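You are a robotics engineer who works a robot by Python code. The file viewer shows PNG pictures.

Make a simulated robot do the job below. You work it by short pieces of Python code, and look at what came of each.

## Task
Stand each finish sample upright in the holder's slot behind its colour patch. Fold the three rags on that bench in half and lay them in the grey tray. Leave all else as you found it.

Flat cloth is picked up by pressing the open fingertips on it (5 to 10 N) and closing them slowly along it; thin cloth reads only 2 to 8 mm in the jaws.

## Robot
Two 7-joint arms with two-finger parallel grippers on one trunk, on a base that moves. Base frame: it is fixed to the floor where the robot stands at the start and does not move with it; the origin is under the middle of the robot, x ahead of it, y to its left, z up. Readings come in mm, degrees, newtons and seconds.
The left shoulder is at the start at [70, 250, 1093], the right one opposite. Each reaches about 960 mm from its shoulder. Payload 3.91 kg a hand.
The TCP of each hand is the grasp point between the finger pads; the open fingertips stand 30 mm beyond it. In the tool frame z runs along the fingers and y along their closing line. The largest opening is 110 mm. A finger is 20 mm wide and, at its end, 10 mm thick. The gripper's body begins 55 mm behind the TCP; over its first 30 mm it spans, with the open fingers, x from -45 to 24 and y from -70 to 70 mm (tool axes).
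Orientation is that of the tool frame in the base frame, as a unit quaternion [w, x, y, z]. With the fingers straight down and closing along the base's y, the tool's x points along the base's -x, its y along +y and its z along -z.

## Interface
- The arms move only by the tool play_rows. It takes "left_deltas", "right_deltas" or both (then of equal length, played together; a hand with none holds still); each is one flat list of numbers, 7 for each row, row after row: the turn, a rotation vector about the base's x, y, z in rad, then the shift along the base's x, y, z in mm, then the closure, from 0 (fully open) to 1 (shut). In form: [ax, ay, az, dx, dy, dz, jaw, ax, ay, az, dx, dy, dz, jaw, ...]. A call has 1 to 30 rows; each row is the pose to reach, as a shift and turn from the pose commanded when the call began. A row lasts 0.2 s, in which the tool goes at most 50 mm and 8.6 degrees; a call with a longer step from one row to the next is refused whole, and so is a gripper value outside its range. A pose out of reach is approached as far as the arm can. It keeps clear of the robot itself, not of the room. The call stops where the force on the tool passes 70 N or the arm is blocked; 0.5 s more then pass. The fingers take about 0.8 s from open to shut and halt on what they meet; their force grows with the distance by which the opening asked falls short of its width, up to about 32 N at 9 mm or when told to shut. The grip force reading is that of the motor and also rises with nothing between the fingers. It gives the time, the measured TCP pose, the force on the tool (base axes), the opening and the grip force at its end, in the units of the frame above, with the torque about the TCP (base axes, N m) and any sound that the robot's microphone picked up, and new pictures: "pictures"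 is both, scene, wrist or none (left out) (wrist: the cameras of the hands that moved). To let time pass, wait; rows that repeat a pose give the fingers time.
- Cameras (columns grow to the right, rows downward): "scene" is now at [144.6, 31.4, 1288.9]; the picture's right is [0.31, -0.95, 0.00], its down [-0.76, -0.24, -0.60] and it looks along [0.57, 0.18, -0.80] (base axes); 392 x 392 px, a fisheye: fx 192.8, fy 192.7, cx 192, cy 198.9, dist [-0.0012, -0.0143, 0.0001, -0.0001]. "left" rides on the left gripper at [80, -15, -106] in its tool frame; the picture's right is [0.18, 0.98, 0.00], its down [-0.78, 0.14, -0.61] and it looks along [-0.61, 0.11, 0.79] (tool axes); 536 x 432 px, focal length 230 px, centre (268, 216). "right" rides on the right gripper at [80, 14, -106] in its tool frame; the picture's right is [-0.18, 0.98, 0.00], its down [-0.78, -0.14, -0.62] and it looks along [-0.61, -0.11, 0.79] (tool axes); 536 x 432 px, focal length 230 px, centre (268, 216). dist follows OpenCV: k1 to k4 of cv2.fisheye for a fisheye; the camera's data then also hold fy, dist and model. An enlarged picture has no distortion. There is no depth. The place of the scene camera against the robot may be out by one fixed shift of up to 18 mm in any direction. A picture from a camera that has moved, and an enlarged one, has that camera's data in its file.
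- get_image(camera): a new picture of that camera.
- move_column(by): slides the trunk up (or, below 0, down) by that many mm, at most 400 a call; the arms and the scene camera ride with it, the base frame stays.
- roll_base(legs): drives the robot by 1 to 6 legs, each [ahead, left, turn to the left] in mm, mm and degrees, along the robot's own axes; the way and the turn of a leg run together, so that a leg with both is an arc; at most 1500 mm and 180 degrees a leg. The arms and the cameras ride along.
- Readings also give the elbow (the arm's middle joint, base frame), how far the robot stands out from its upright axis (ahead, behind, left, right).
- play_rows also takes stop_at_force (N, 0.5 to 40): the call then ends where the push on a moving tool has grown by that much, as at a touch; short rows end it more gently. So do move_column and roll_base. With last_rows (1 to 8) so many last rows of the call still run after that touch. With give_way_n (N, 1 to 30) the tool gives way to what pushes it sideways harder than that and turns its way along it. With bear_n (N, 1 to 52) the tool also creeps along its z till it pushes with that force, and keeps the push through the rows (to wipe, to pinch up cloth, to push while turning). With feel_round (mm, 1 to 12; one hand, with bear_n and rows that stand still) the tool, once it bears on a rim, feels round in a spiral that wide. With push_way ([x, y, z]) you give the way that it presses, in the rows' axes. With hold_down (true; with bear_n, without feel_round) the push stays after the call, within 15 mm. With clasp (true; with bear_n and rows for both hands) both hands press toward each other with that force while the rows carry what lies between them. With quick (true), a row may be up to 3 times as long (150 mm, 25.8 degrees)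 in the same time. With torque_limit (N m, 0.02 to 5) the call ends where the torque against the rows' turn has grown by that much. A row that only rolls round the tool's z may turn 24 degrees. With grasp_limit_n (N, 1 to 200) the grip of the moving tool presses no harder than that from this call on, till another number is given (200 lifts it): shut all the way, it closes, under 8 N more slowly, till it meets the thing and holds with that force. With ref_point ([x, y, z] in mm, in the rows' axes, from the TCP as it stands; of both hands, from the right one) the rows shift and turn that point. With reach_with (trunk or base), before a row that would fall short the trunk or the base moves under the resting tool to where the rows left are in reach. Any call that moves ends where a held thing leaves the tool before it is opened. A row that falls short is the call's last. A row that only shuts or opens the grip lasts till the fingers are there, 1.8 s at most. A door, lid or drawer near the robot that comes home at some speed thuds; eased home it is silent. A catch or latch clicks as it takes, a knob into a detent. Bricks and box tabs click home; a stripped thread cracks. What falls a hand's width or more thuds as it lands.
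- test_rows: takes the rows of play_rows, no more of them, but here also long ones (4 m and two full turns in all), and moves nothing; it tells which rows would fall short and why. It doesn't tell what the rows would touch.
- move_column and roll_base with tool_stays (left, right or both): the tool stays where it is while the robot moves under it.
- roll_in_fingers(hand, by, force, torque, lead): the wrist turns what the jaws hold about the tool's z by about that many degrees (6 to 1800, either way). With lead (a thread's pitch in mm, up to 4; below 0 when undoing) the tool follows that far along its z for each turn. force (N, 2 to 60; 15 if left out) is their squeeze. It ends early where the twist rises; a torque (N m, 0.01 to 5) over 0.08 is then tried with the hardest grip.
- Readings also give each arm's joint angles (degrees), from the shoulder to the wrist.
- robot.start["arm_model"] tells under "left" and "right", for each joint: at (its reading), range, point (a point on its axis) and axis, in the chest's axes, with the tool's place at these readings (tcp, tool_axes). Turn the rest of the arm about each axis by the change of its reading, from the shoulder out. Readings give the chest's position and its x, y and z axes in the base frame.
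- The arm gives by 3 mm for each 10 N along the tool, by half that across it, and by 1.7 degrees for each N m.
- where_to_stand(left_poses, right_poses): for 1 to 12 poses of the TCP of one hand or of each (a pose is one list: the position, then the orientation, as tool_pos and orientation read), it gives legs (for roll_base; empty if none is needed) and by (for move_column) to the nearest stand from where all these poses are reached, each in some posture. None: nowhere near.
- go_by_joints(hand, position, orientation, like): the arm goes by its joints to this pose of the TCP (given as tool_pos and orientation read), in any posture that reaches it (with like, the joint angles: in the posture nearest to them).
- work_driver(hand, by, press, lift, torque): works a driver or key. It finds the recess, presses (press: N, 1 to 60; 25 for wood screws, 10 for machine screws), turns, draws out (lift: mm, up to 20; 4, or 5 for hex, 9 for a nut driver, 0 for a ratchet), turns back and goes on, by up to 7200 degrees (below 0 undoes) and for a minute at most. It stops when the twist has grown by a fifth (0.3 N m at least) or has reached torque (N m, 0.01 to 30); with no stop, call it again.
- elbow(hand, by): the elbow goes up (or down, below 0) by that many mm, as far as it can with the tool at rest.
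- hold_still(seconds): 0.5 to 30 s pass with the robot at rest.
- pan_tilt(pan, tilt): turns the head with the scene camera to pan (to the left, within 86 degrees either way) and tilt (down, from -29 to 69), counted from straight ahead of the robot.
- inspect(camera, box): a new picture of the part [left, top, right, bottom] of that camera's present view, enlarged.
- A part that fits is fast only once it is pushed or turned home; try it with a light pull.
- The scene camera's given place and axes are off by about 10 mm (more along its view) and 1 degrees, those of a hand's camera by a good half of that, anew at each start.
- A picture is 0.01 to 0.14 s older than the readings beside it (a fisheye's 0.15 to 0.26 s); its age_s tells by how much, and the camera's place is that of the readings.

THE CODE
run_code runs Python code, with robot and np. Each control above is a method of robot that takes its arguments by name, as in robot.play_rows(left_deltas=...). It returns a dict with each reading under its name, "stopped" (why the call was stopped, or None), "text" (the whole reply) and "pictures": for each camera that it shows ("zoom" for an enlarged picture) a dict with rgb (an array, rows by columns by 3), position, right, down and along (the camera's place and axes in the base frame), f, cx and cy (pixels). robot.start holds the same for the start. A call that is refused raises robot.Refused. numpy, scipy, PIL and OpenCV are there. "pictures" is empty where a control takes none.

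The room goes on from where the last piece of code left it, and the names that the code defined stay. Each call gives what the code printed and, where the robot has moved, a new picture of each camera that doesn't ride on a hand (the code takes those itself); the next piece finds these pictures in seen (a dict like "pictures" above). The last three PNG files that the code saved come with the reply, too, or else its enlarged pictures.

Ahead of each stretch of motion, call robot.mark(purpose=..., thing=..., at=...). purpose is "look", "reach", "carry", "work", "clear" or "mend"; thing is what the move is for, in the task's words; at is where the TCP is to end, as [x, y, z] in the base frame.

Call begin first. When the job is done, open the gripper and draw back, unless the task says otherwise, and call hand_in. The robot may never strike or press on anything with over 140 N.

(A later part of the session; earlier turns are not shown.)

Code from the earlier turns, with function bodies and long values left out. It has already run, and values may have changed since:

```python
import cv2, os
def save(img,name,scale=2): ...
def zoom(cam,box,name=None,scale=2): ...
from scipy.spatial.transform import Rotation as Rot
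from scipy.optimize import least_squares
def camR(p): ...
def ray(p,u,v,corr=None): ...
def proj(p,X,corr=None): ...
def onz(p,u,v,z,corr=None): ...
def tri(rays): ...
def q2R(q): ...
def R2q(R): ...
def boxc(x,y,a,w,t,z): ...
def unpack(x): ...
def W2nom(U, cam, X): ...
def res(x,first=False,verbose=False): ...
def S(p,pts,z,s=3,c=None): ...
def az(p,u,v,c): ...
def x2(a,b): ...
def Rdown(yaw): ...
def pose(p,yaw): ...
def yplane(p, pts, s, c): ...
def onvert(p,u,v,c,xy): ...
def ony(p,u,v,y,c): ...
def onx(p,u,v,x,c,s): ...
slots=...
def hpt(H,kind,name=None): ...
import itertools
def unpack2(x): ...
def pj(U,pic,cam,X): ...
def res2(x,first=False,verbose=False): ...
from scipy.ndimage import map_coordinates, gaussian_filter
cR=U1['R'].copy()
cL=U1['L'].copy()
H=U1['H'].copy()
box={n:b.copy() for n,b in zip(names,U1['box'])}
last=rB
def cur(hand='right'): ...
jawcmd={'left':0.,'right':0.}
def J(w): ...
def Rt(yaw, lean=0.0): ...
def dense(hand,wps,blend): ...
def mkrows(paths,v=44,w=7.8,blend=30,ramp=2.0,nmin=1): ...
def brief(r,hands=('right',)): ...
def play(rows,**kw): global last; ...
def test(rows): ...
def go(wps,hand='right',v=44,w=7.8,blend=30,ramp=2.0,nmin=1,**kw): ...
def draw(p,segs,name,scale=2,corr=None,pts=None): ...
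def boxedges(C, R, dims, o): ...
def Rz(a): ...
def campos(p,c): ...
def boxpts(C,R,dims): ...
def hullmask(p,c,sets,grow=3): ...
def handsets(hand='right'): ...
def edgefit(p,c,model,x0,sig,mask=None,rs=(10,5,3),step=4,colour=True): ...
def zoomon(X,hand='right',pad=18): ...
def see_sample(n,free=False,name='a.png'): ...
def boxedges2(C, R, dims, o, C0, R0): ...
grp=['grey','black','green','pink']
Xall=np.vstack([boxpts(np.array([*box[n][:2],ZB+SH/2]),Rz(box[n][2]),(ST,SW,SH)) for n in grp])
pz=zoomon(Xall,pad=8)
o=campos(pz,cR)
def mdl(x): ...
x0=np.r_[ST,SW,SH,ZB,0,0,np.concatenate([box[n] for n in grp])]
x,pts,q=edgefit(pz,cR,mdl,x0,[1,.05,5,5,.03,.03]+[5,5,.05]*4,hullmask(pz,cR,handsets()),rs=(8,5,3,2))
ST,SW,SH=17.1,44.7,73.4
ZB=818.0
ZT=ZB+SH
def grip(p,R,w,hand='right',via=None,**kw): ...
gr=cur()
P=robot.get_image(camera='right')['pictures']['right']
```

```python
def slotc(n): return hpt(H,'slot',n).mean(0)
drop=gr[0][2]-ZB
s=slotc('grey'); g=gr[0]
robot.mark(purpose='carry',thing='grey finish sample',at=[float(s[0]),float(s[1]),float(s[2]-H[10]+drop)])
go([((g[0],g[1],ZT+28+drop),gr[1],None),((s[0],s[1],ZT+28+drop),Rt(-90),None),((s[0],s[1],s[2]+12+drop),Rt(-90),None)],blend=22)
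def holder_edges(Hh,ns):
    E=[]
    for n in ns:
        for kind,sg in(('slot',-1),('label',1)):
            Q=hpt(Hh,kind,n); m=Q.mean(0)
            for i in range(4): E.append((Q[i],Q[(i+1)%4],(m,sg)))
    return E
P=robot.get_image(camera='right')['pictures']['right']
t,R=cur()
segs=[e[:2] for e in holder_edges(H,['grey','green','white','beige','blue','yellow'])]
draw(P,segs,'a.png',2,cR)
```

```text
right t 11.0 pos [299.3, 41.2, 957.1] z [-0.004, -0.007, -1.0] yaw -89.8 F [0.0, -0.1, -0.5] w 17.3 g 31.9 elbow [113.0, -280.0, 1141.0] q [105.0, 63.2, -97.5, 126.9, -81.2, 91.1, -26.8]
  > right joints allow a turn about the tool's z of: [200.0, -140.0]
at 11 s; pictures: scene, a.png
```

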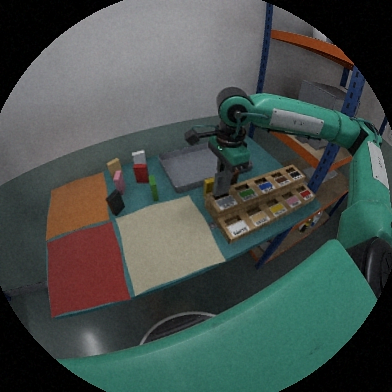

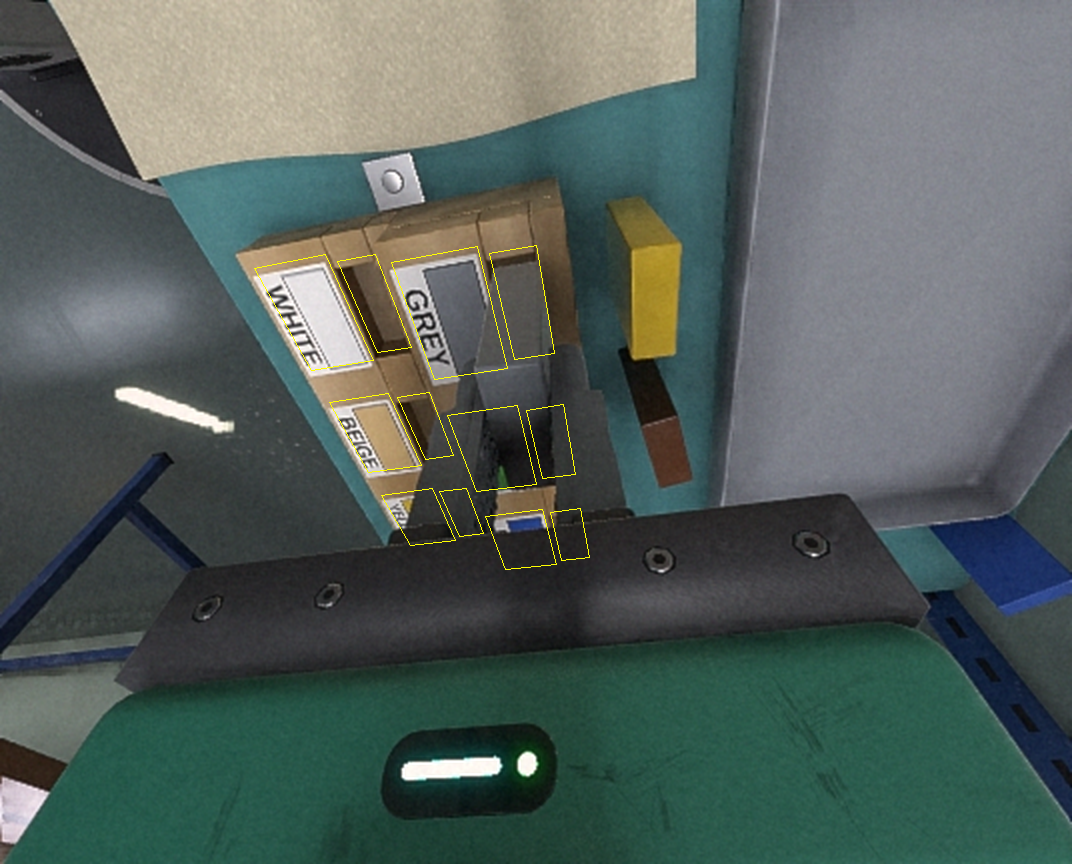

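```python
placed={}
def placedsets(): return [boxpts(slotc(n)+[0,0,SH/2-H[10]],np.eye(3),(ST+2,SW+2,SH)) for n in placed]
def holdermodel(x,ns,s0):
    Rg=Rot.from_rotvec(x[3:6]).as_matrix(); T=lambda X: s0+x[:3]+Rg@(X-s0)
    return [(T(A),T(B),(T(pol[0]),pol[1])) for A,B,pol in holder_edges(H,ns)]
def see_slot(n,inh,x0=None,name='a.png'):
    # inh: (centre, axes) of the sample in the tool frame
    t,R=cur(); C0=t+R@inh[0]; R0=R@inh[1]; s0=slotc(n); row,col=slots[n]
    ns=[m for m,(r_,c_) in slots.items() if (c_==col or (abs(c_-col)==1 and r_==0)) ]
    core=[m for m in ns if slots[m][1]==col]
    X=np.vstack([hpt(H,k,m) for m in core for k in('slot','label')]+[boxpts(C0,R0,(ST,SW,SH))])
    p=zoomon(X,pad=10); o=campos(p,cR)
    upper=np.vstack([hpt(H,'upper'),hpt(H,'upper')-[0,0,30]])
    mask=hullmask(p,cR,handsets()+placedsets()+[boxpts(C0,R0,(ST,SW,SH))],4)
    x0=np.zeros(6) if x0 is None else x0
    xh,pts,q=edgefit(p,cR,lambda x:holdermodel(x,ns,s0),x0,[4,4,3,.006,.006,.01],mask,rs=(16,10,5,3))
    def smodel(x):
        Rs=R0@Rot.from_rotvec(x[3:6]).as_matrix()
        return [(A,B,None) for A,B,s_ in boxedges2(C0+R0@x[:3],Rs,(ST,SW,SH),o,C0,R0)]
    xs,pts2,q2=edgefit(p,cR,smodel,np.zeros(6),[1,1.5,.4,.006,.01,.004],hullmask(p,cR,handsets(),1),rs=(7,4,3))
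    Rs=R0@Rot.from_rotvec(xs[3:6]).as_matrix(); bot=C0+R0@xs[:3]-Rs[:,2]*SH/2
    draw(p,[e[:2] for e in holdermodel(xh,ns,s0)]+[e[:2] for e in smodel(xs)],name,2,cR,np.vstack([pts,pts2]))
    up=Rot.from_rotvec(xh[3:6]).as_matrix()
    print('holder',xh[:3].round(2).tolist(),np.degrees(xh[3:]).round(2).tolist(),q,'| sample',xs[:3].round(2).tolist(),np.degrees(xs[3:]).round(2).tolist(),q2)
    rel=up.T@(s0+xh[:3]-bot); rot=np.degrees(Rot.from_matrix(up@Rs.T).as_rotvec())
    print('slot - sample bottom',rel.round(2).tolist(),'turn',rot.round(2).tolist())
    return dict(slot=s0+xh[:3],up=up,bot=bot,Rs=Rs,xh=xh,p=p)
def inhand(g,C,a): return (g[1].T@(np.array(C)-g[0]),g[1].T@Rz(a))
inh=(np.array([0,0,drop-SH/2]),Rt(-90).T)
V=see_slot('grey',inh,np.array([0,-2.5,0,0,0,0]))
```

```text
holder [-0.52, -1.59, 1.87] [1.22, 1.63, 0.41] (408, 0.66) | sample [1.33, -0.76, -2.26] [1.47, -0.7, 0.32] (107, 0.16)
slot - sample bottom [-1.51, -1.02, -7.92] turn [0.15, 2.09, -0.06]
at 11 s; pictures: a.png
```

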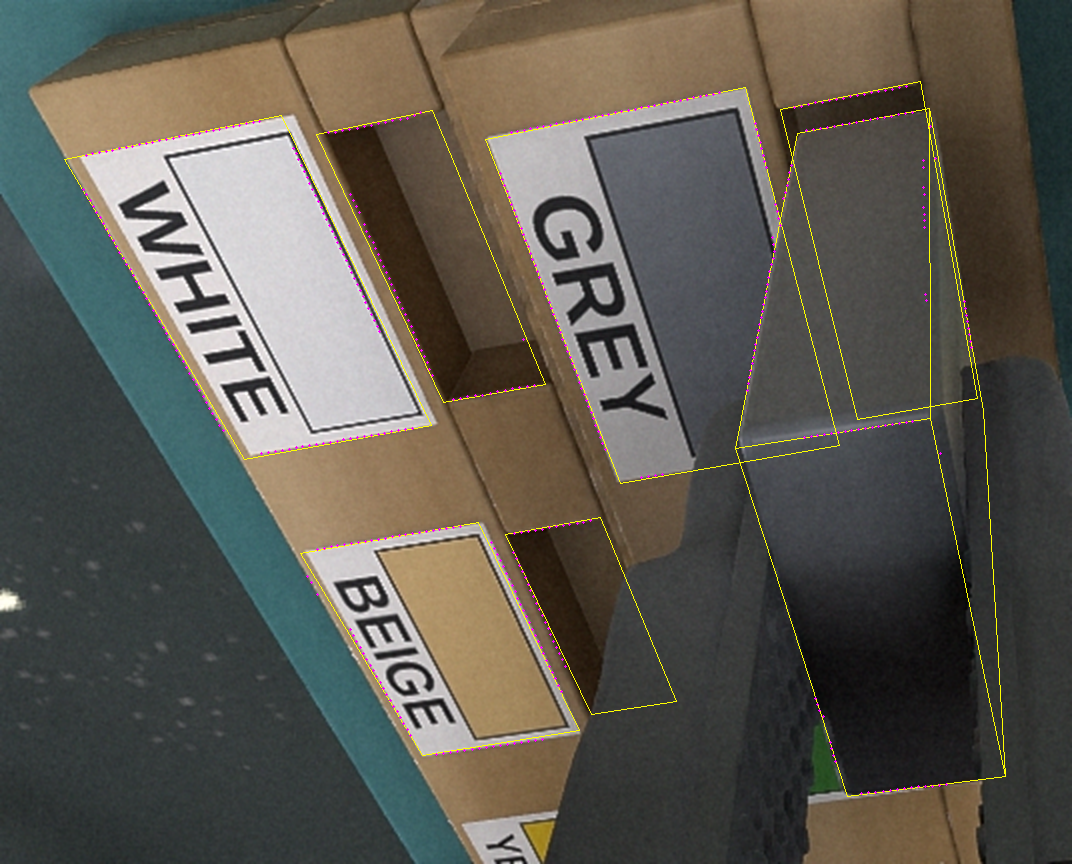

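```python
def edgefit(p,c,model,x0,sig,mask=None,rs=(10,5,3),step=4,xs=None,pw=4.):
    img=gaussian_filter(np.log(p['rgb'].astype(float)+25),(0.9,0.9,0)); x0=np.array(x0,float); x=x0.copy() if xs is None else np.array(xs,float); Hh,Ww=img.shape[:2]; sig=np.array(sig,float)
    for r in rs:
        E=model(x); meas=[]
        for k,(A,B,pol) in enumerate(E):
            a,b_=proj(p,np.array([A,B]),c); Ln=np.linalg.norm(b_-a)
            if Ln<8 or Ln>3000: continue
            t=(b_-a)/Ln; nrm=np.array([-t[1],t[0]]); n=max(4,int(Ln/step))
            sg=0
            if pol is not None: sg=np.sign(np.dot(proj(p,pol[0],c)[0]-a,nrm))*pol[1]; ch=2 if pol[1]>0 else 0
            for f in np.linspace(.1,.9,n):
                q=a+f*(b_-a)
                if not(r+3<q[0]<Ww-r-3 and r+3<q[1]<Hh-r-3): continue
                if mask is not None and mask[int(q[1]),int(q[0])]: continue
                d=np.arange(-r-1,r+1.01,.5); pr=0
                for o in(-2,-1,0,1,2):
                    Q=q+o*t+d[:,None]*nrm-.5
                    pr=pr+np.stack([map_coordinates(img[...,k_],[Q[:,1],Q[:,0]],order=1) for k_ in range(3)],1)/5
                if sg!=0: pr=np.exp(pr); pr=pr/pr.mean(0)
                g=np.gradient(pr,axis=0)*2
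                g=np.linalg.norm(g,axis=1) if sg==0 else sg*g[:,ch]
                gw=g*np.exp(-.5*(d/(r*1.0))**2); i=int(np.argmax(gw[2:-2]))+2
                while 2<i<len(d)-3 and max(g[i-1],g[i+1])>g[i]: i+=1 if g[i+1]>g[i-1] else -1
                if g[i]<0.02 or i<=2 or i>=len(d)-3: continue
                den=g[i-1]-2*g[i]+g[i+1]; dd=d[i]+(.25*(g[i-1]-g[i+1])/den if den<0 else 0)
                meas.append((k,*(q+dd*nrm),min(1,g[i]/.06)))
        M=np.array(meas); K=M[:,0].astype(int); fs=max(1.,r/4)
        def f(x,raw=False):
            E=model(x); a=proj(p,np.array([e[0] for e in E]),c)[K]; b_=proj(p,np.array([e[1] for e in E]),c)[K]
            t=(b_-a)/np.linalg.norm(b_-a,axis=1)[:,None]; e=(M[:,1]-a[:,0])*t[:,1]-(M[:,2]-a[:,1])*t[:,0]
            if raw: return e
            return np.r_[np.sign(e)*fs*np.sqrt(np.log1p((e/fs)**2))*M[:,3],(x-x0)/sig*pw*(1 if r<6 else 2)]
        s=least_squares(f,x,x_scale=sig,max_nfev=25); x=s.x
    e=f(x,True)
    return x,M[:,1:3],(len(M),round(float(np.median(np.abs(e))),2))
p=V['p']; t,R=cur(); C0=t+R@inh[0]; R0_=R@inh[1]; s0=slotc('grey'); ns=['grey','white','beige']
mask=hullmask(p,cR,handsets()+[boxpts(C0+[1,0,0],R0_,(ST,SW,SH))],4)
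x,pts,q=edgefit(p,cR,lambda x:holdermodel(x,ns,s0),np.zeros(6),[8,8,8,.002,.002,.01],mask,rs=(12,6,4,3),xs=[0,-2.5,0,0,0,0]); print(x[:3].round(2).tolist(),np.degrees(x[3:]).round(2).tolist(),q)
x1=x
def m2(x):
    Hh=H.copy(); Hh[[3,5,7,8,9,11,12,13]]+=x[6:]
    Rg=Rot.from_rotvec(x[3:6]).as_matrix(); T=lambda X: s0+x[:3]+Rg@(X-s0)
    return [(T(A),T(B),(T(pol[0]),pol[1])) for A,B,pol in holder_edges(Hh,ns)]
x,pts,q=edgefit(p,cR,m2,np.zeros(14),[8,8,8,.01,.01,.02]+[1]*8,mask,rs=(4,3,3),xs=np.r_[x1,np.zeros(8)]); print(x[:3].round(2).tolist(),np.degrees(x[3:6]).round(2).tolist(),dict(zip(['D','z1','uf','ub','ws','l0','l1','wl'],x[6:].round(2).tolist())),q)
draw(p,[e[:2] for e in m2(x)],'a.png',2,cR,pts)
draw(p,[e[:2] for e in holdermodel(x1,ns,s0)],'b.png',2,cR)
pc=zoom('right',[230,110,300,166],'c.png',2)
```

```text
[-0.62, -1.77, 2.94] [-0.0, 0.06, 0.16] (457, 0.37)
[-1.15, -2.12, 1.16] [-0.12, 0.33, 0.24] {'D': 0.2, 'z1': 0.11, 'uf': -0.81, 'ub': 0.87, 'ws': 0.04, 'l0': -0.2, 'l1': 0.11, 'wl': -0.24} (471, 0.08)
at 11 s; pictures: a.png, b.png, c.png
```

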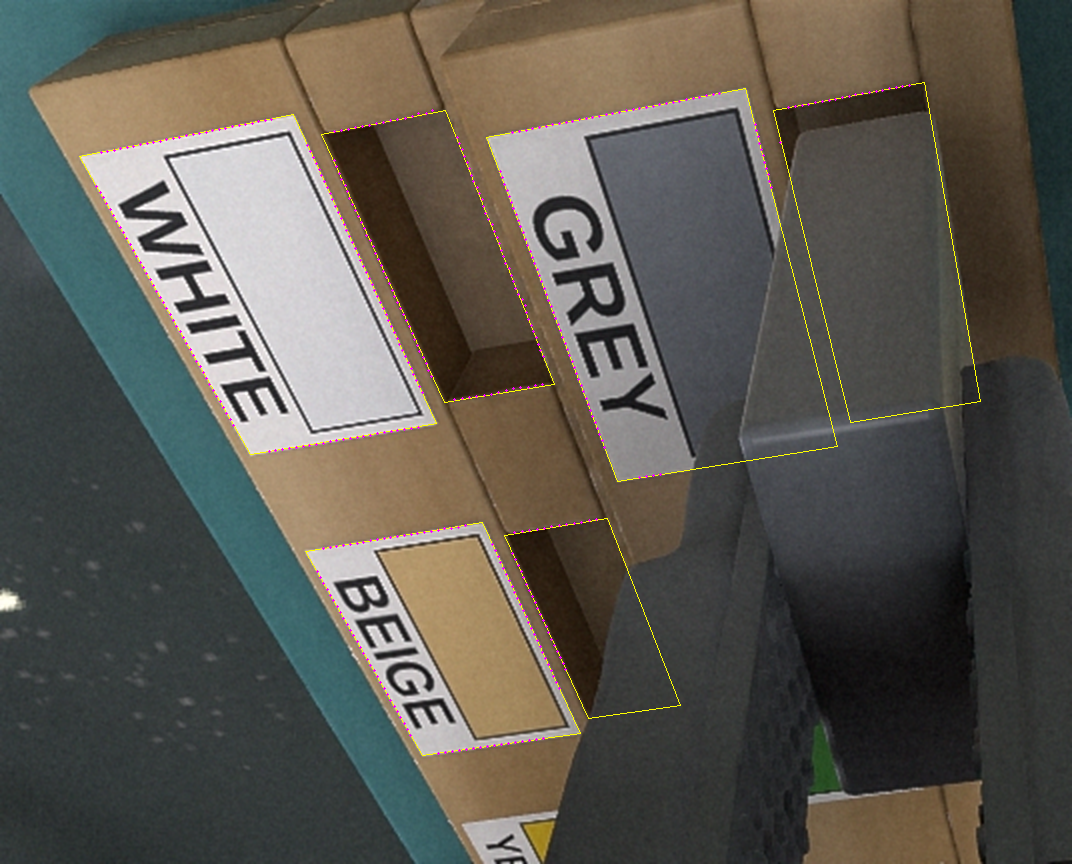

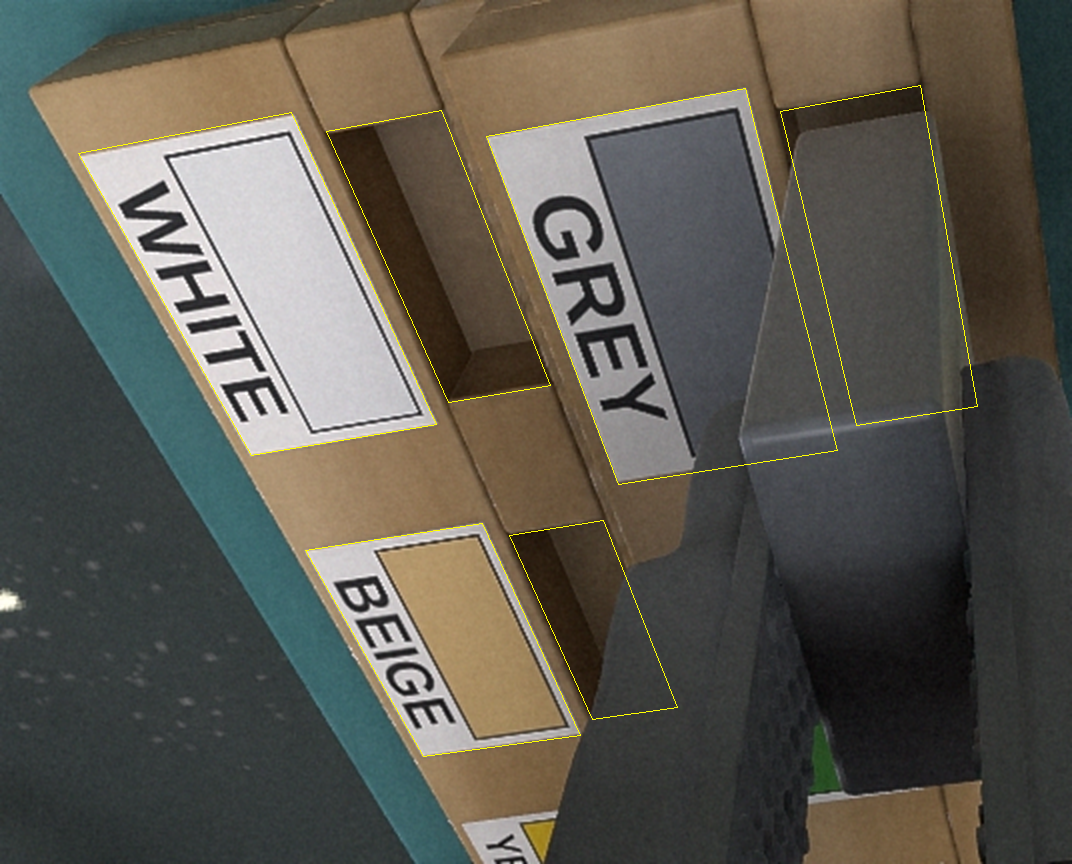

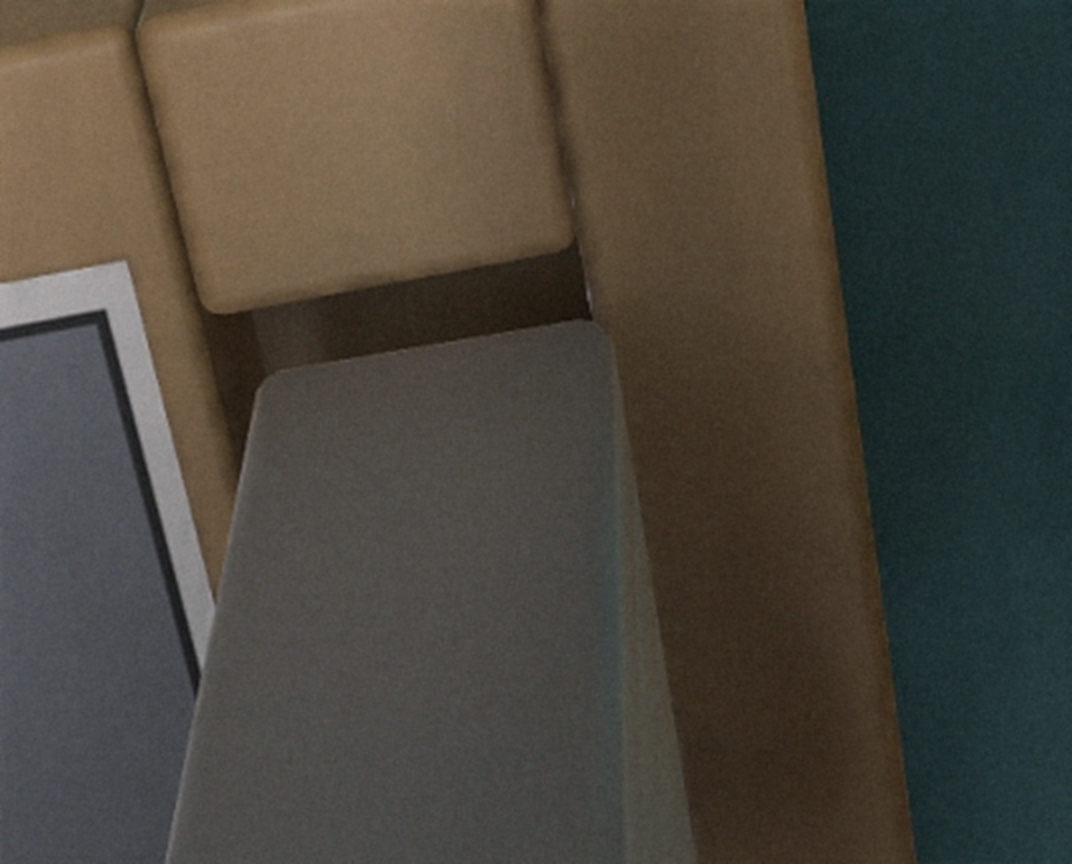

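```python
H[[3,5,7,8,9,11,12,13]]+=x[6:]
slotpos=s0+x[:3]; print('slot',slotpos.round(2).tolist())
a_=np.array([onz(pc,u/2,v/2,slotpos[2],cR) for u,v in [(201,316),(579,250)]]); print('slot end',a_.round(2).tolist(),a_.mean(0).round(2).tolist())
b_=np.array([onz(pc,u/2,v/2,t[2]-drop+.5,cR) for u,v in [(259,374),(609,315)]]); print('sample end',b_.round(2).tolist(),b_.mean(0).round(2).tolist())
print('nominal bottom',(C0-R0_[:,2]*SH/2).round(2).tolist())
o=campos(p,cR)
def smodel(x):
    Rs=R0_@Rot.from_rotvec(x[3:6]).as_matrix()
    return [(A,B,None) for A,B,s_ in boxedges2(C0+R0_@x[:3],Rs,(ST+x[6],SW+x[7],SH),o,C0,R0_) if s_]
xs,pts2,q2=edgefit(p,cR,smodel,np.zeros(8),[3,3,.3,.004,.01,.004,1,1],hullmask(p,cR,handsets(),1),rs=(7,4,3))
print(xs[:3].round(2).tolist(),np.degrees(xs[3:6]).round(2).tolist(),xs[6:].round(2).tolist(),q2)
Rs=R0_@Rot.from_rotvec(xs[3:6]).as_matrix(); bot=C0+R0_@xs[:3]-Rs[:,2]*SH/2; print('bottom',bot.round(2).tolist())
draw(p,[e[:2] for e in smodel(xs)],'a.png',2,cR,pts2)
```

```text
slot [298.41, 39.48, 874.74]
slot end [[288.55, 63.72, 874.74], [308.33, 63.63, 874.74]] [298.44, 63.68, 874.74]
sample end [[292.49, 64.04, 886.1], [309.83, 63.89, 886.1]] [301.16, 63.97, 886.1]
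nominal bottom [299.0, 40.69, 885.6]
[0.1, 0.92, -0.03] [-0.01, -0.02, -0.01] [-0.01, -0.4] (71, 0.58)
bottom [299.11, 41.61, 885.57]
at 11 s; pictures: a.png
```

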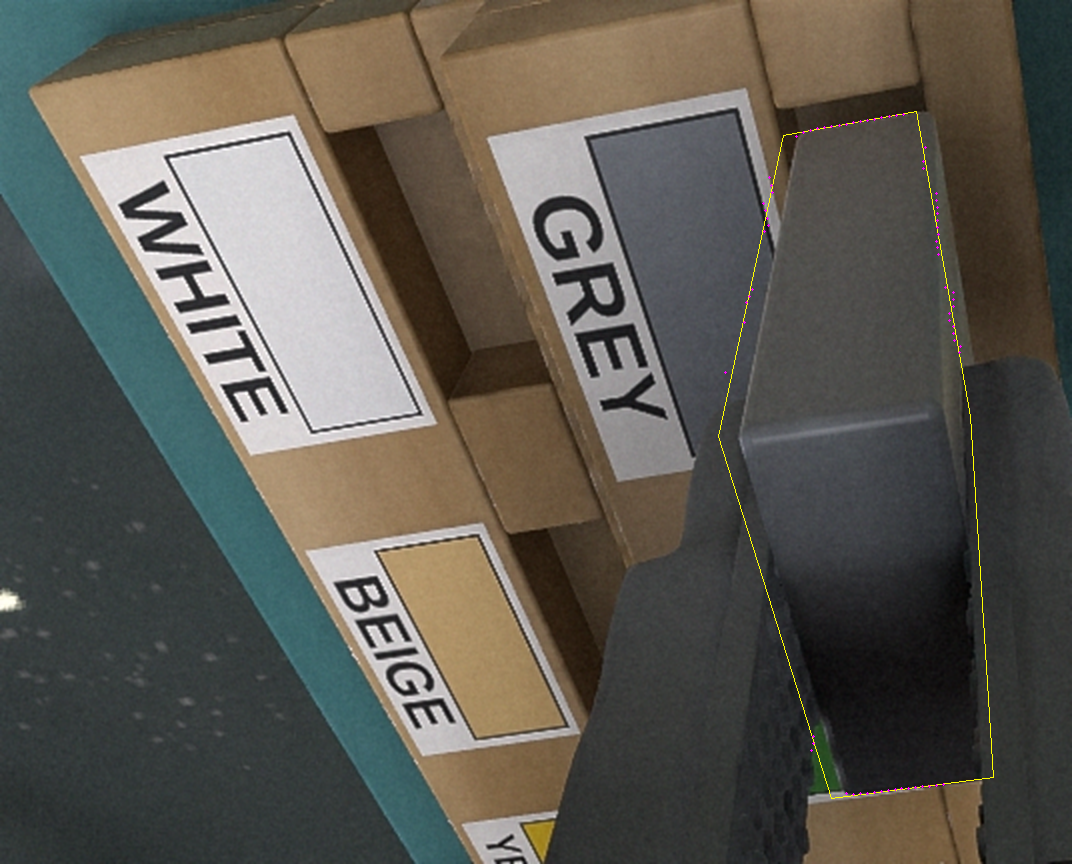

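```python
def insert(dxy,gap,rot=(0,0,0),depth=None,f=4):
    depth=H[10] if depth is None else depth
    j=jawcmd['right']; rv=np.radians(rot); zs=[(.6,gap*.25),(1,gap*.55),(1,gap-2),(1,gap+.5),(1,gap+3.5),(1,gap+8),(1,gap+depth-5),(1,gap+depth-2),(1,gap+depth),(1,gap+depth+1.5),(1,gap+depth+3)]
    rows=np.array([np.r_[rv*k,np.array(dxy)*k,-z,j] for k,z in zs]); z0=cur()[0][2]
    r=play({'right':rows},stop_at_force=f); print('below the rim by',round(z0-cur()[0][2]-gap,1)); return r
insert((-2.7,-2.1),10.9)
P=robot.get_image(camera='right')['pictures']['right']
pc=zoom('right',[200,100,340,212],'a.png',2)
```

```text
right t 13.9 pos [296.3, 38.8, 928.0] z [-0.001, -0.007, -1.0] yaw -89.8 F [0.7, -0.2, -0.7] w 17.3 g 32.2 elbow [109.9, -282.0, 1127.9] q [101.8, 64.0, -98.7, 128.0, -85.0, 88.6, -26.7]
STOPPED stopped in row 11 (right hand): the force on the tool changed by as much as was asked; the commanded pose now lies on the row's line, as far along as the tool got
  > right joints allow a turn about the tool's z of: [200.0, -140.0]
  > stopped in row 11 (right hand): the force on the tool changed by as much as was asked; the commanded pose now lies on the row's line, as far along as the tool got
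below the rim by 18.2
at 14 s; pictures: scene, a.png
```

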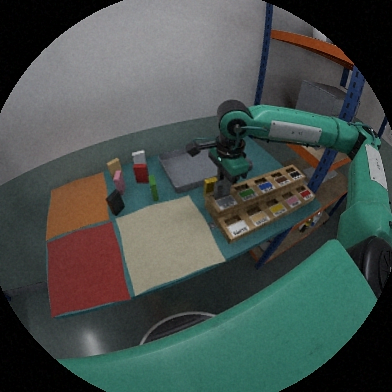

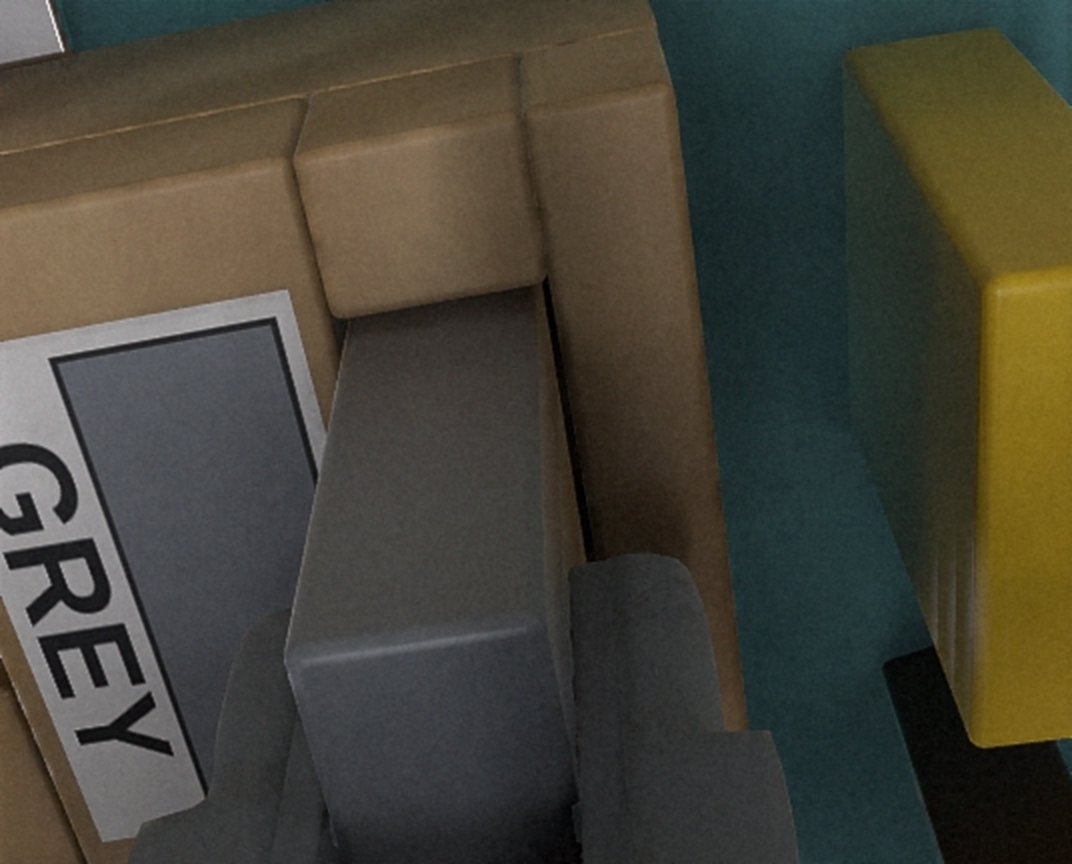

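```python
t,R=cur()
def intool(p,u,v,z):
    t,R=cur(); o,d=ray(p,u,v,cR); o=R.T@(o-t); d=R.T@d; return o+d*(z-o[2])/d[2]
print('finger +y corner',intool(pc,570/2,568/2,30).round(2).tolist())
placed['grey']=1; del box['grey']
def see_sample(n,name='a.png',shift=(0,0),zb=None):
    zb=ZB if zb is None else zb
    b=box[n]; C=np.array([b[0]+shift[0],b[1]+shift[1],zb+SH/2]); p=zoomon(boxpts(C,Rz(b[2]),(ST,SW,SH)),pad=14); o=campos(p,cR)
    def model(x): return [(A,B,None) for A,B,s in boxedges2(x[:3],Rz(x[3]),(ST,SW,SH),o,C,Rz(b[2]))]
    oth=[boxpts(np.array([bb[0],bb[1],ZB+SH/2]),Rz(bb[2]),(ST,SW,SH)) for m,bb in box.items() if m!=n and np.hypot(*(bb[:2]-o[:2]))<np.hypot(*(b[:2]-o[:2]))]
    if n in('yellow','brown'): oth.append(np.vstack([hpt(H,'upper'),hpt(H,'upper')-[0,0,30]]))
    x,pts,q=edgefit(p,cR,model,np.r_[C,b[2]],[10,10,1.5,.1],hullmask(p,cR,handsets()+oth+placedsets()),rs=(18,10,5,3))
    draw(p,[e[:2] for e in model(x)],name,2,cR,pts); print(n,'seen',x[:3].round(2).tolist(),'shift',(x[:3]-np.r_[b[:2],ZB+SH/2]).round(2).tolist(),'yaw',round(np.degrees(x[3]),2),q)
    return x
xy=see_sample('yellow','a.png',(-1.2,-2.1))
```

```text
finger +y corner [8.97, 10.92, 30.0]
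yellow seen [350.24, 40.9, 856.59] shift [-2.22, -1.78, 1.89] yaw -1.46 (299, 0.6)
at 14 s; pictures: a.png
```

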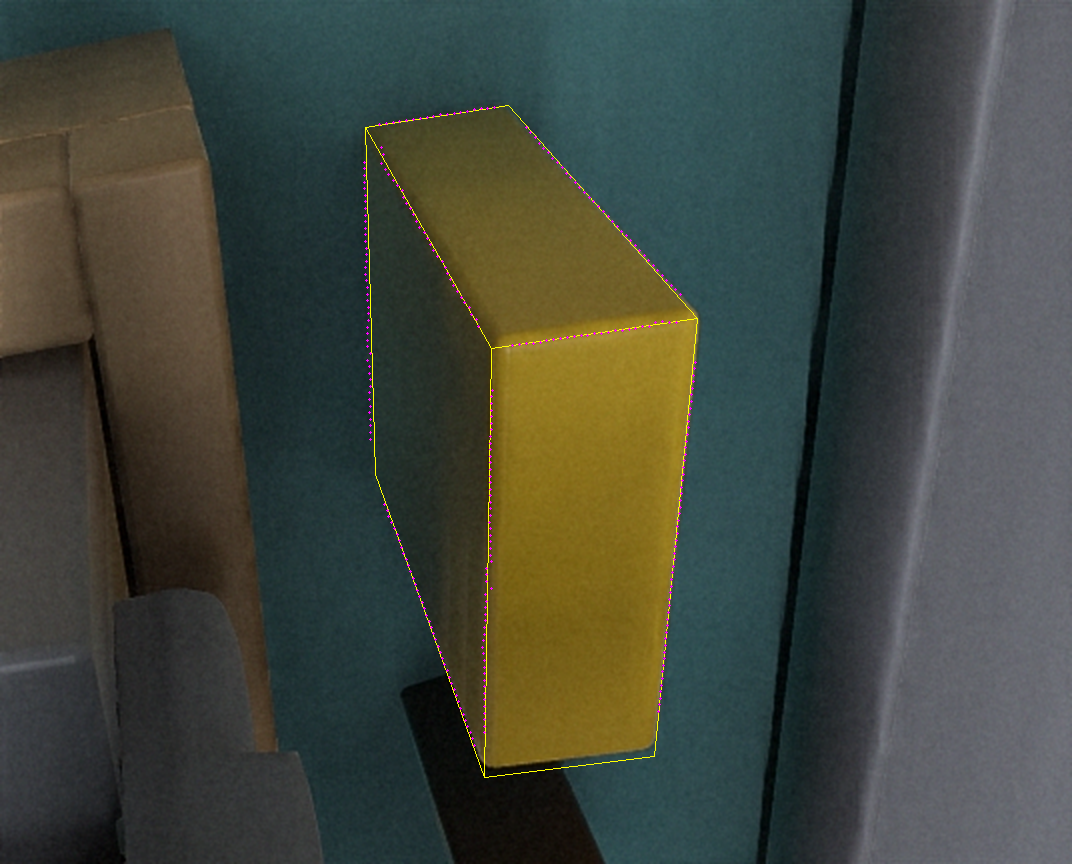

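```python
def release_rows(w,hand='right'):
    return np.array([[0,0,0,0,0,0,J(w)]])
def release_and(wps,w=29,hand='right',**kw):
    jawcmd[hand]=J(w); blend=kw.pop('blend',15)
    return play({hand:np.vstack([release_rows(w,hand),mkrows({hand:wps},blend=blend)[hand]])},**kw)
t,R=cur()
robot.mark(purpose='reach',thing='yellow finish sample',at=[350.3,41.2,898.])
release_and([((t[0]+1,t[1],t[2]+48),R,None),((350.3,41.2,t[2]+48),Rt(-91.5),None),((350.3,41.2,898),Rt(-91.5),None)],w=29,blend=12)
pc=zoom('right',[190,110,330,222],'a.png',2)
```

```text
right t 15.9 pos [350.8, 41.2, 897.7] z [-0.003, 0.003, -1.0] yaw -91.9 F [0.1, 0.1, -0.3] w 29.1 g 0.0 elbow [141.0, -265.0, 1118.8] q [97.9, 59.3, -99.9, 118.7, -87.8, 85.3, -29.2]
  > right joints allow a turn about the tool's z of: [200.0, -140.0]
at 16 s; pictures: scene, a.png
```

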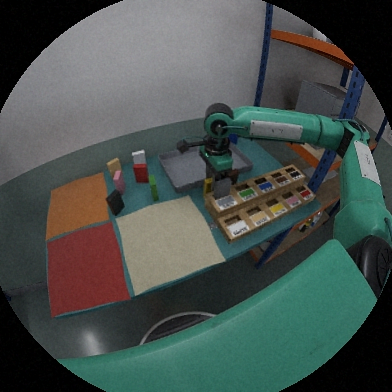

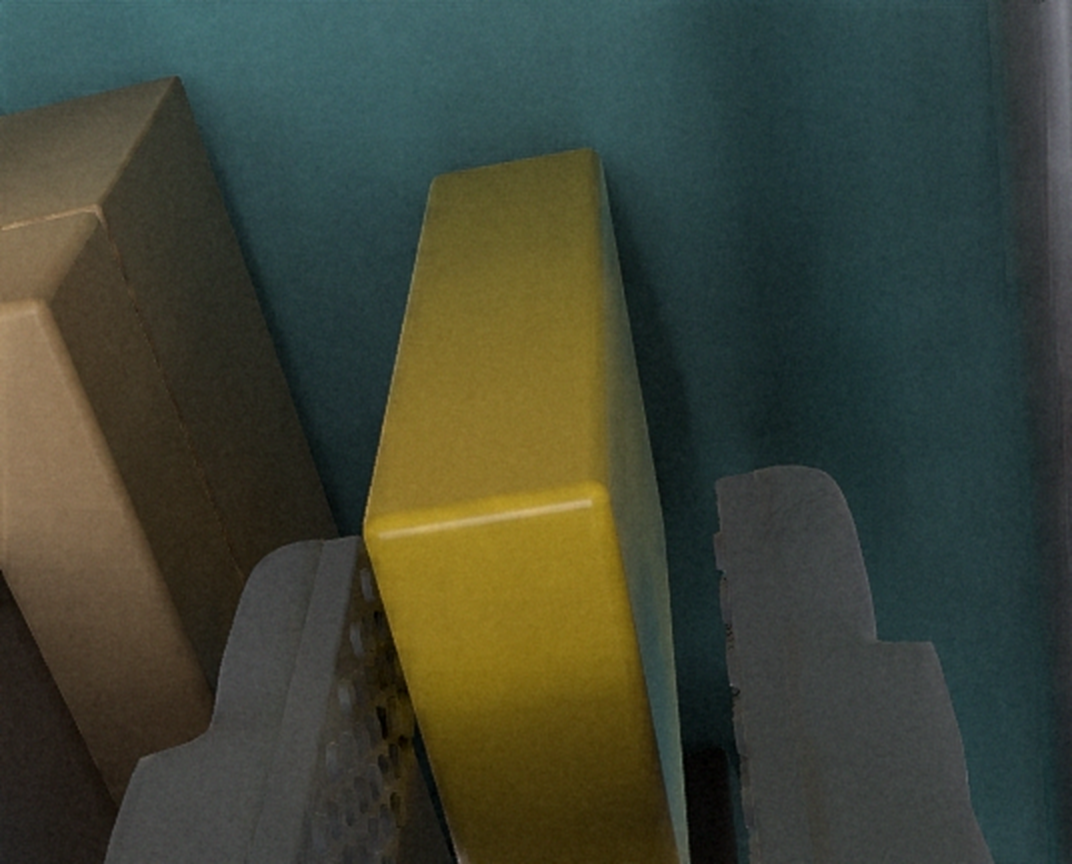

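```python
print('open jaws',intool(pc,715/2,480/2,30).round(2).tolist(),intool(pc,361/2,536/2,30).round(2).tolist())
t,R=cur(); zb=t[2]-819.5
print('bottom corners',intool(pc,432/2,176/2,zb).round(2).tolist(),intool(pc,598/2,147/2,zb).round(2).tolist())
def close(w=6,hand='right'): return play({hand:release_rows(w,hand)})
close()
pc=zoom('right',[190,110,330,222],'a.png',2)
```

```text
open jaws [8.66, 16.63, 30.0] [8.65, -13.78, 30.0]
bottom corners [22.0, -7.86, 78.2] [21.93, 9.25, 78.2]
right t 16.5 pos [350.5, 41.7, 898.0] z [0.0, 0.008, -1.0] yaw -91.9 F [0.1, 0.5, 1.5] w 17.0 g 31.9 elbow [139.0, -265.8, 1118.2] q [97.9, 59.5, -99.8, 118.8, -87.8, 84.9, -29.3]
  > right joints allow a turn about the tool's z of: [200.0, -140.0]
at 17 s; pictures: scene, a.png
```

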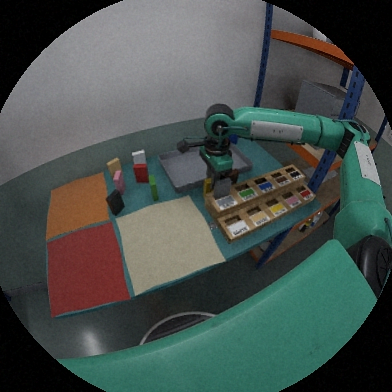

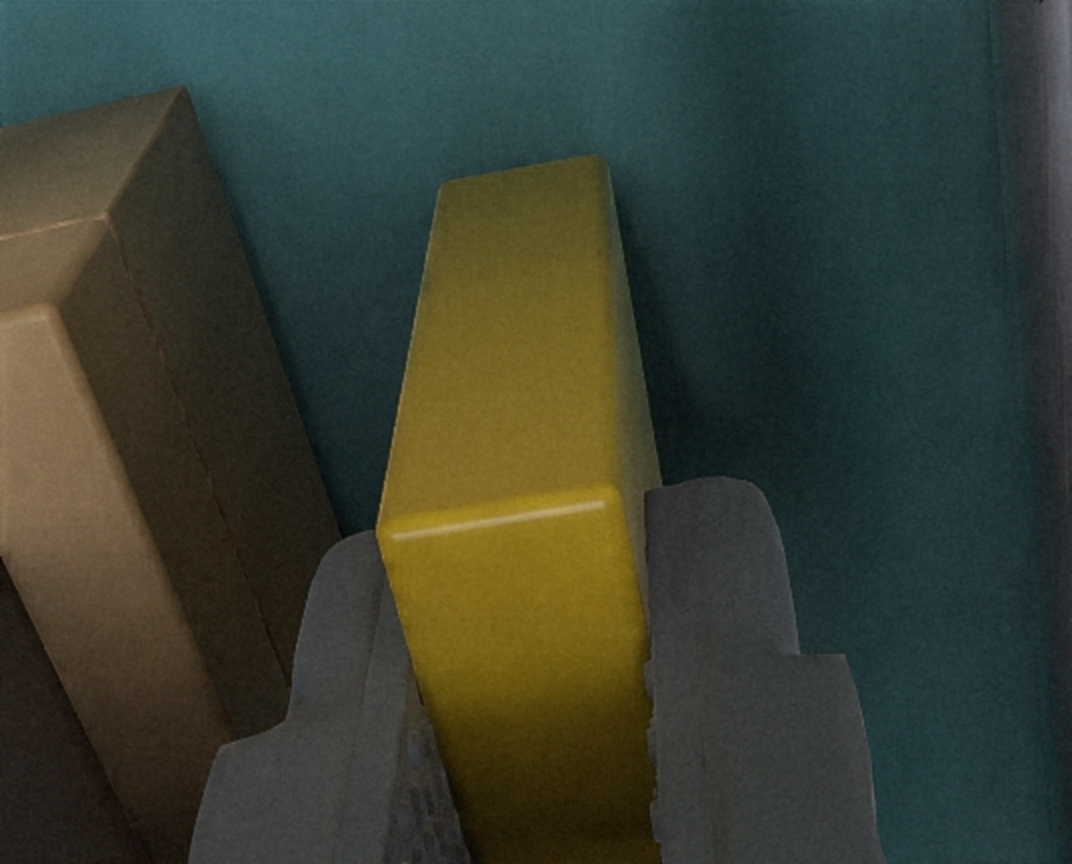

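```python
def fit_held(p,inh,rs=(6,4,3),extra=[]):
    t,R=cur(); C0=t+R@inh[0]; R0=R@inh[1]; o=campos(p,cR)
    def sm(x):
        Rs=R0@Rot.from_rotvec(x[3:6]).as_matrix()
        return [(A,B,None) for A,B,s_ in boxedges2(C0+R0@x[:3],Rs,(ST,SW,SH),o,C0,R0) if s_]
    xs,pts,q=edgefit(p,cR,sm,np.zeros(6),[2,3,.3,.004,.006,.004],hullmask(p,cR,[X+R@[0,1.5,0] for X in handsets()]+extra,1),rs=rs)
    Rs=R0@Rot.from_rotvec(xs[3:6]).as_matrix(); C=C0+R0@xs[:3]
    print('held',xs[:3].round(2).tolist(),np.degrees(xs[3:]).round(2).tolist(),q)
    return (R.T@(C-t),R.T@Rs),[e[:2] for e in sm(xs)],pts
def hold_init(zb,a):
    t,R=cur(); C=t+R@[0,1.6,0]; C[2]=zb+SH/2
    return (R.T@(C-t),R.T@Rz(a))
def hover(n,inh,gap=10,off=(0,0,0),yaw=0.):
    R=Rz(np.radians(yaw))@inh[1].T; s=slotc(n)+off
    return s+[0,0,gap+SH/2]-R@inh[0],R
def see_slot(n,inh,off=(0,0,0),name='a.png',refit=True):
    t,R=cur(); C0=t+R@inh[0]; R0=R@inh[1]; s0=slotc(n); row,col=slots[n]
    ns=[m for m,(r_,c_) in slots.items() if c_==col or (c_==col+1 and r_==0)]
    core=[m for m in ns if slots[m][1]==col]
    X=np.vstack([hpt(H,k,m) for m in core for k in('slot','label')]+[boxpts(C0,R0,(ST,SW,SH))])
    p=zoomon(X,pad=10); o=campos(p,cR)
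    mask=hullmask(p,cR,handsets()+[X_+off for X_ in placedsets()]+[boxpts(C0,R0,(ST,SW,SH))],5)
    xh,pts,q=edgefit(p,cR,lambda x:holdermodel(x,ns,s0),np.r_[off,0,0,0],[8,8,8,.002,.002,.01],mask,rs=(12,6))
    xh,pts,q=edgefit(p,cR,lambda x:holdermodel(x,ns,s0),np.r_[off,0,0,0],[8,8,8,.008,.008,.02],mask,rs=(4,3),xs=xh)
    i2,segs,pts2=fit_held(p,inh,rs=(4,3))
    if refit: inh=i2
    Rs=R@inh[1]; bot=t+R@inh[0]-Rs[:,2]*SH/2
    draw(p,[e[:2] for e in holdermodel(xh,ns,s0)]+segs,name,2,cR,np.vstack([pts,pts2]))
    up=Rot.from_rotvec(xh[3:6]).as_matrix()@Rz(H[2])
    print('holder',xh[:3].round(2).tolist(),np.degrees(xh[3:]).round(2).tolist(),q)
    rel=up.T@(s0+xh[:3]-bot); rot=np.degrees(Rot.from_matrix(up@Rs.T).as_rotvec())
    print('slot - sample bottom',rel.round(2).tolist(),'turn',rot.round(2).tolist())
    return dict(rel=rel,rot=rot,xh=xh,p=p,inh=inh,bot=bot,slot=s0+xh[:3])
inh=hold_init(819.5,np.radians(-1.9))
inh,segs,pts=fit_held(pc,inh); draw(pc,segs,'b.png',2,cR,pts); print(inh[0])
del box['yellow']
off=np.array([-1.2,-2.1,1.2])
hp_,hR_=hover('yellow',inh,10,off); t,R=cur(); drop=t[2]-819.5
robot.mark(purpose='carry',thing='yellow finish sample',at=[float(hp_[0]),float(hp_[1]),float(hp_[2]-28)])
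# up beside the grey sample, then over the empty part of the back row
zc=910+drop
go([((t[0],t[1],zc),R,None),((t[0],t[1]-70,zc+4),None,None),((hp_[0],hp_[1],zc-6),hR_,None),(hp_,hR_,None)],blend=[0,14,25,18,0])
V=see_slot('yellow',inh,off)
```

```text
held [-0.25, -0.23, 0.0] [0.03, 0.14, 0.01] (108, 0.08)
[-0.6  1.4 41.8]
right t 19.7 pos [223.6, -115.6, 932.6] z [0.003, 0.006, -1.0] yaw -89.9 F [-0.3, -0.2, -0.5] w 17.0 g 32.2 elbow [-78.7, -332.0, 1091.1] q [100.4, 92.9, -94.3, 131.5, -86.3, 94.6, -51.3]
  > right joints allow a turn about the tool's z of: [220.0, -120.0]
held [0.44, -0.19, -0.01] [-0.02, -0.0, 0.01] (83, 0.15)
holder [-1.0, -2.48, 0.29] [-0.05, 0.46, 0.25] (377, 0.3)
slot - sample bottom [-1.03, 0.33, -10.05] turn [0.11, 0.49, 0.19]
at 20 s; pictures: scene, b.png, a.png
```

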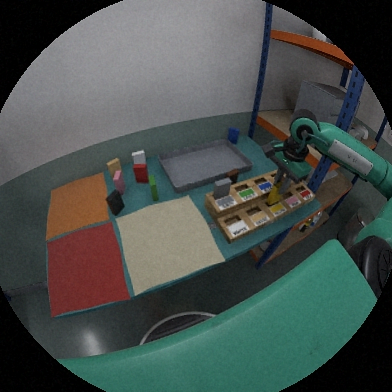

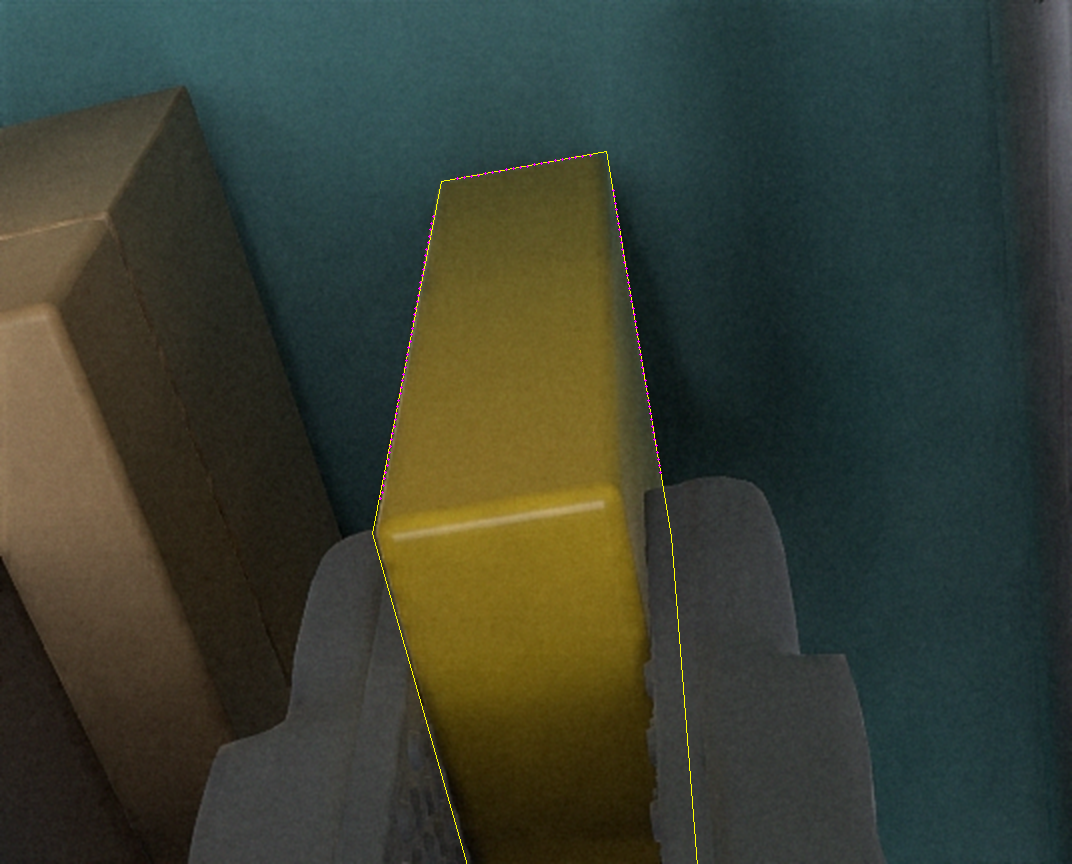

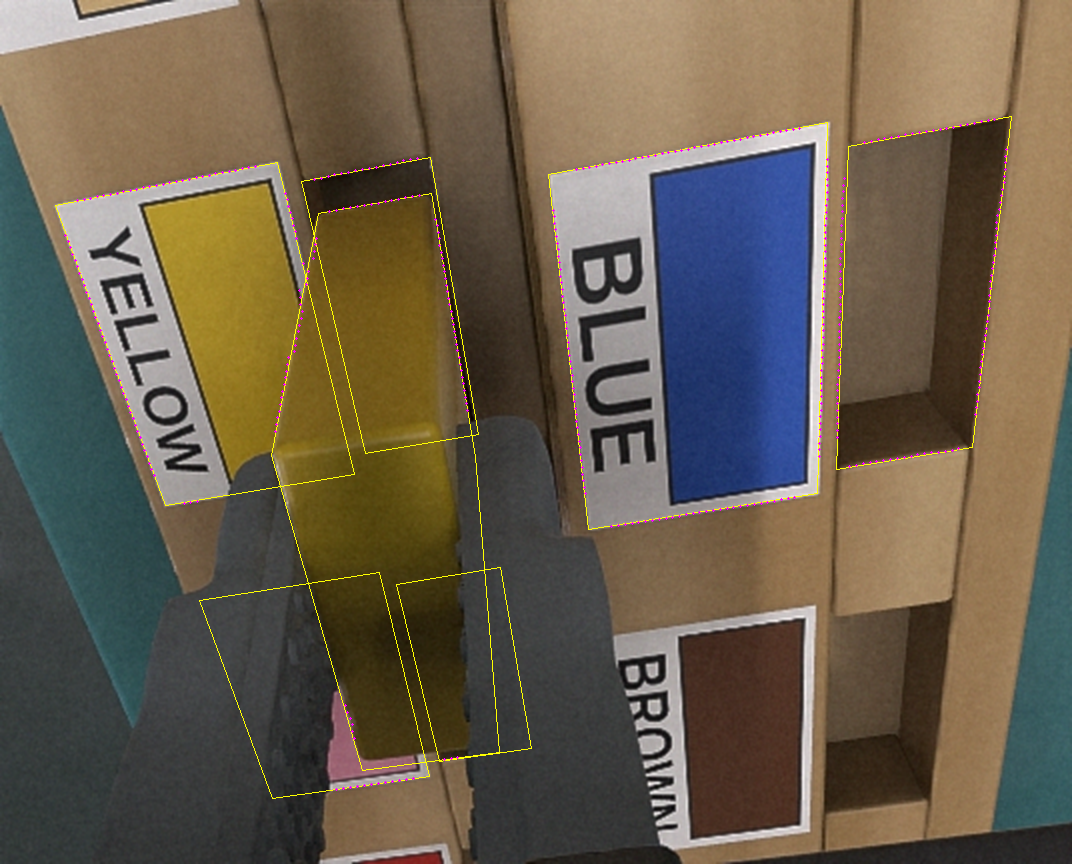

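```python
def do_insert(V,f=4): return insert(V['rel'][:2],-V['rel'][2],f=f)
do_insert(V)
placed['yellow']=1
P=robot.get_image(camera='right')['pictures']['right']; save(P['rgb'],'a.png')
```

```text
right t 22.4 pos [222.6, -114.2, 906.8] z [0.003, 0.006, -1.0] yaw -89.9 F [0.2, -0.3, -0.6] w 17.0 g 32.0 elbow [-80.8, -332.0, 1089.7] q [97.3, 93.2, -96.0, 132.0, -89.4, 90.9, -51.3]
STOPPED stopped in row 11 (right hand): the force on the tool changed by as much as was asked; the commanded pose now lies on the row's line, as far along as the tool got
  > right joints allow a turn about the tool's z of: [220.0, -120.0]
  > stopped in row 11 (right hand): the force on the tool changed by as much as was asked; the commanded pose now lies on the row's line, as far along as the tool got
below the rim by 15.8
at 22 s; pictures: scene, a.png
```

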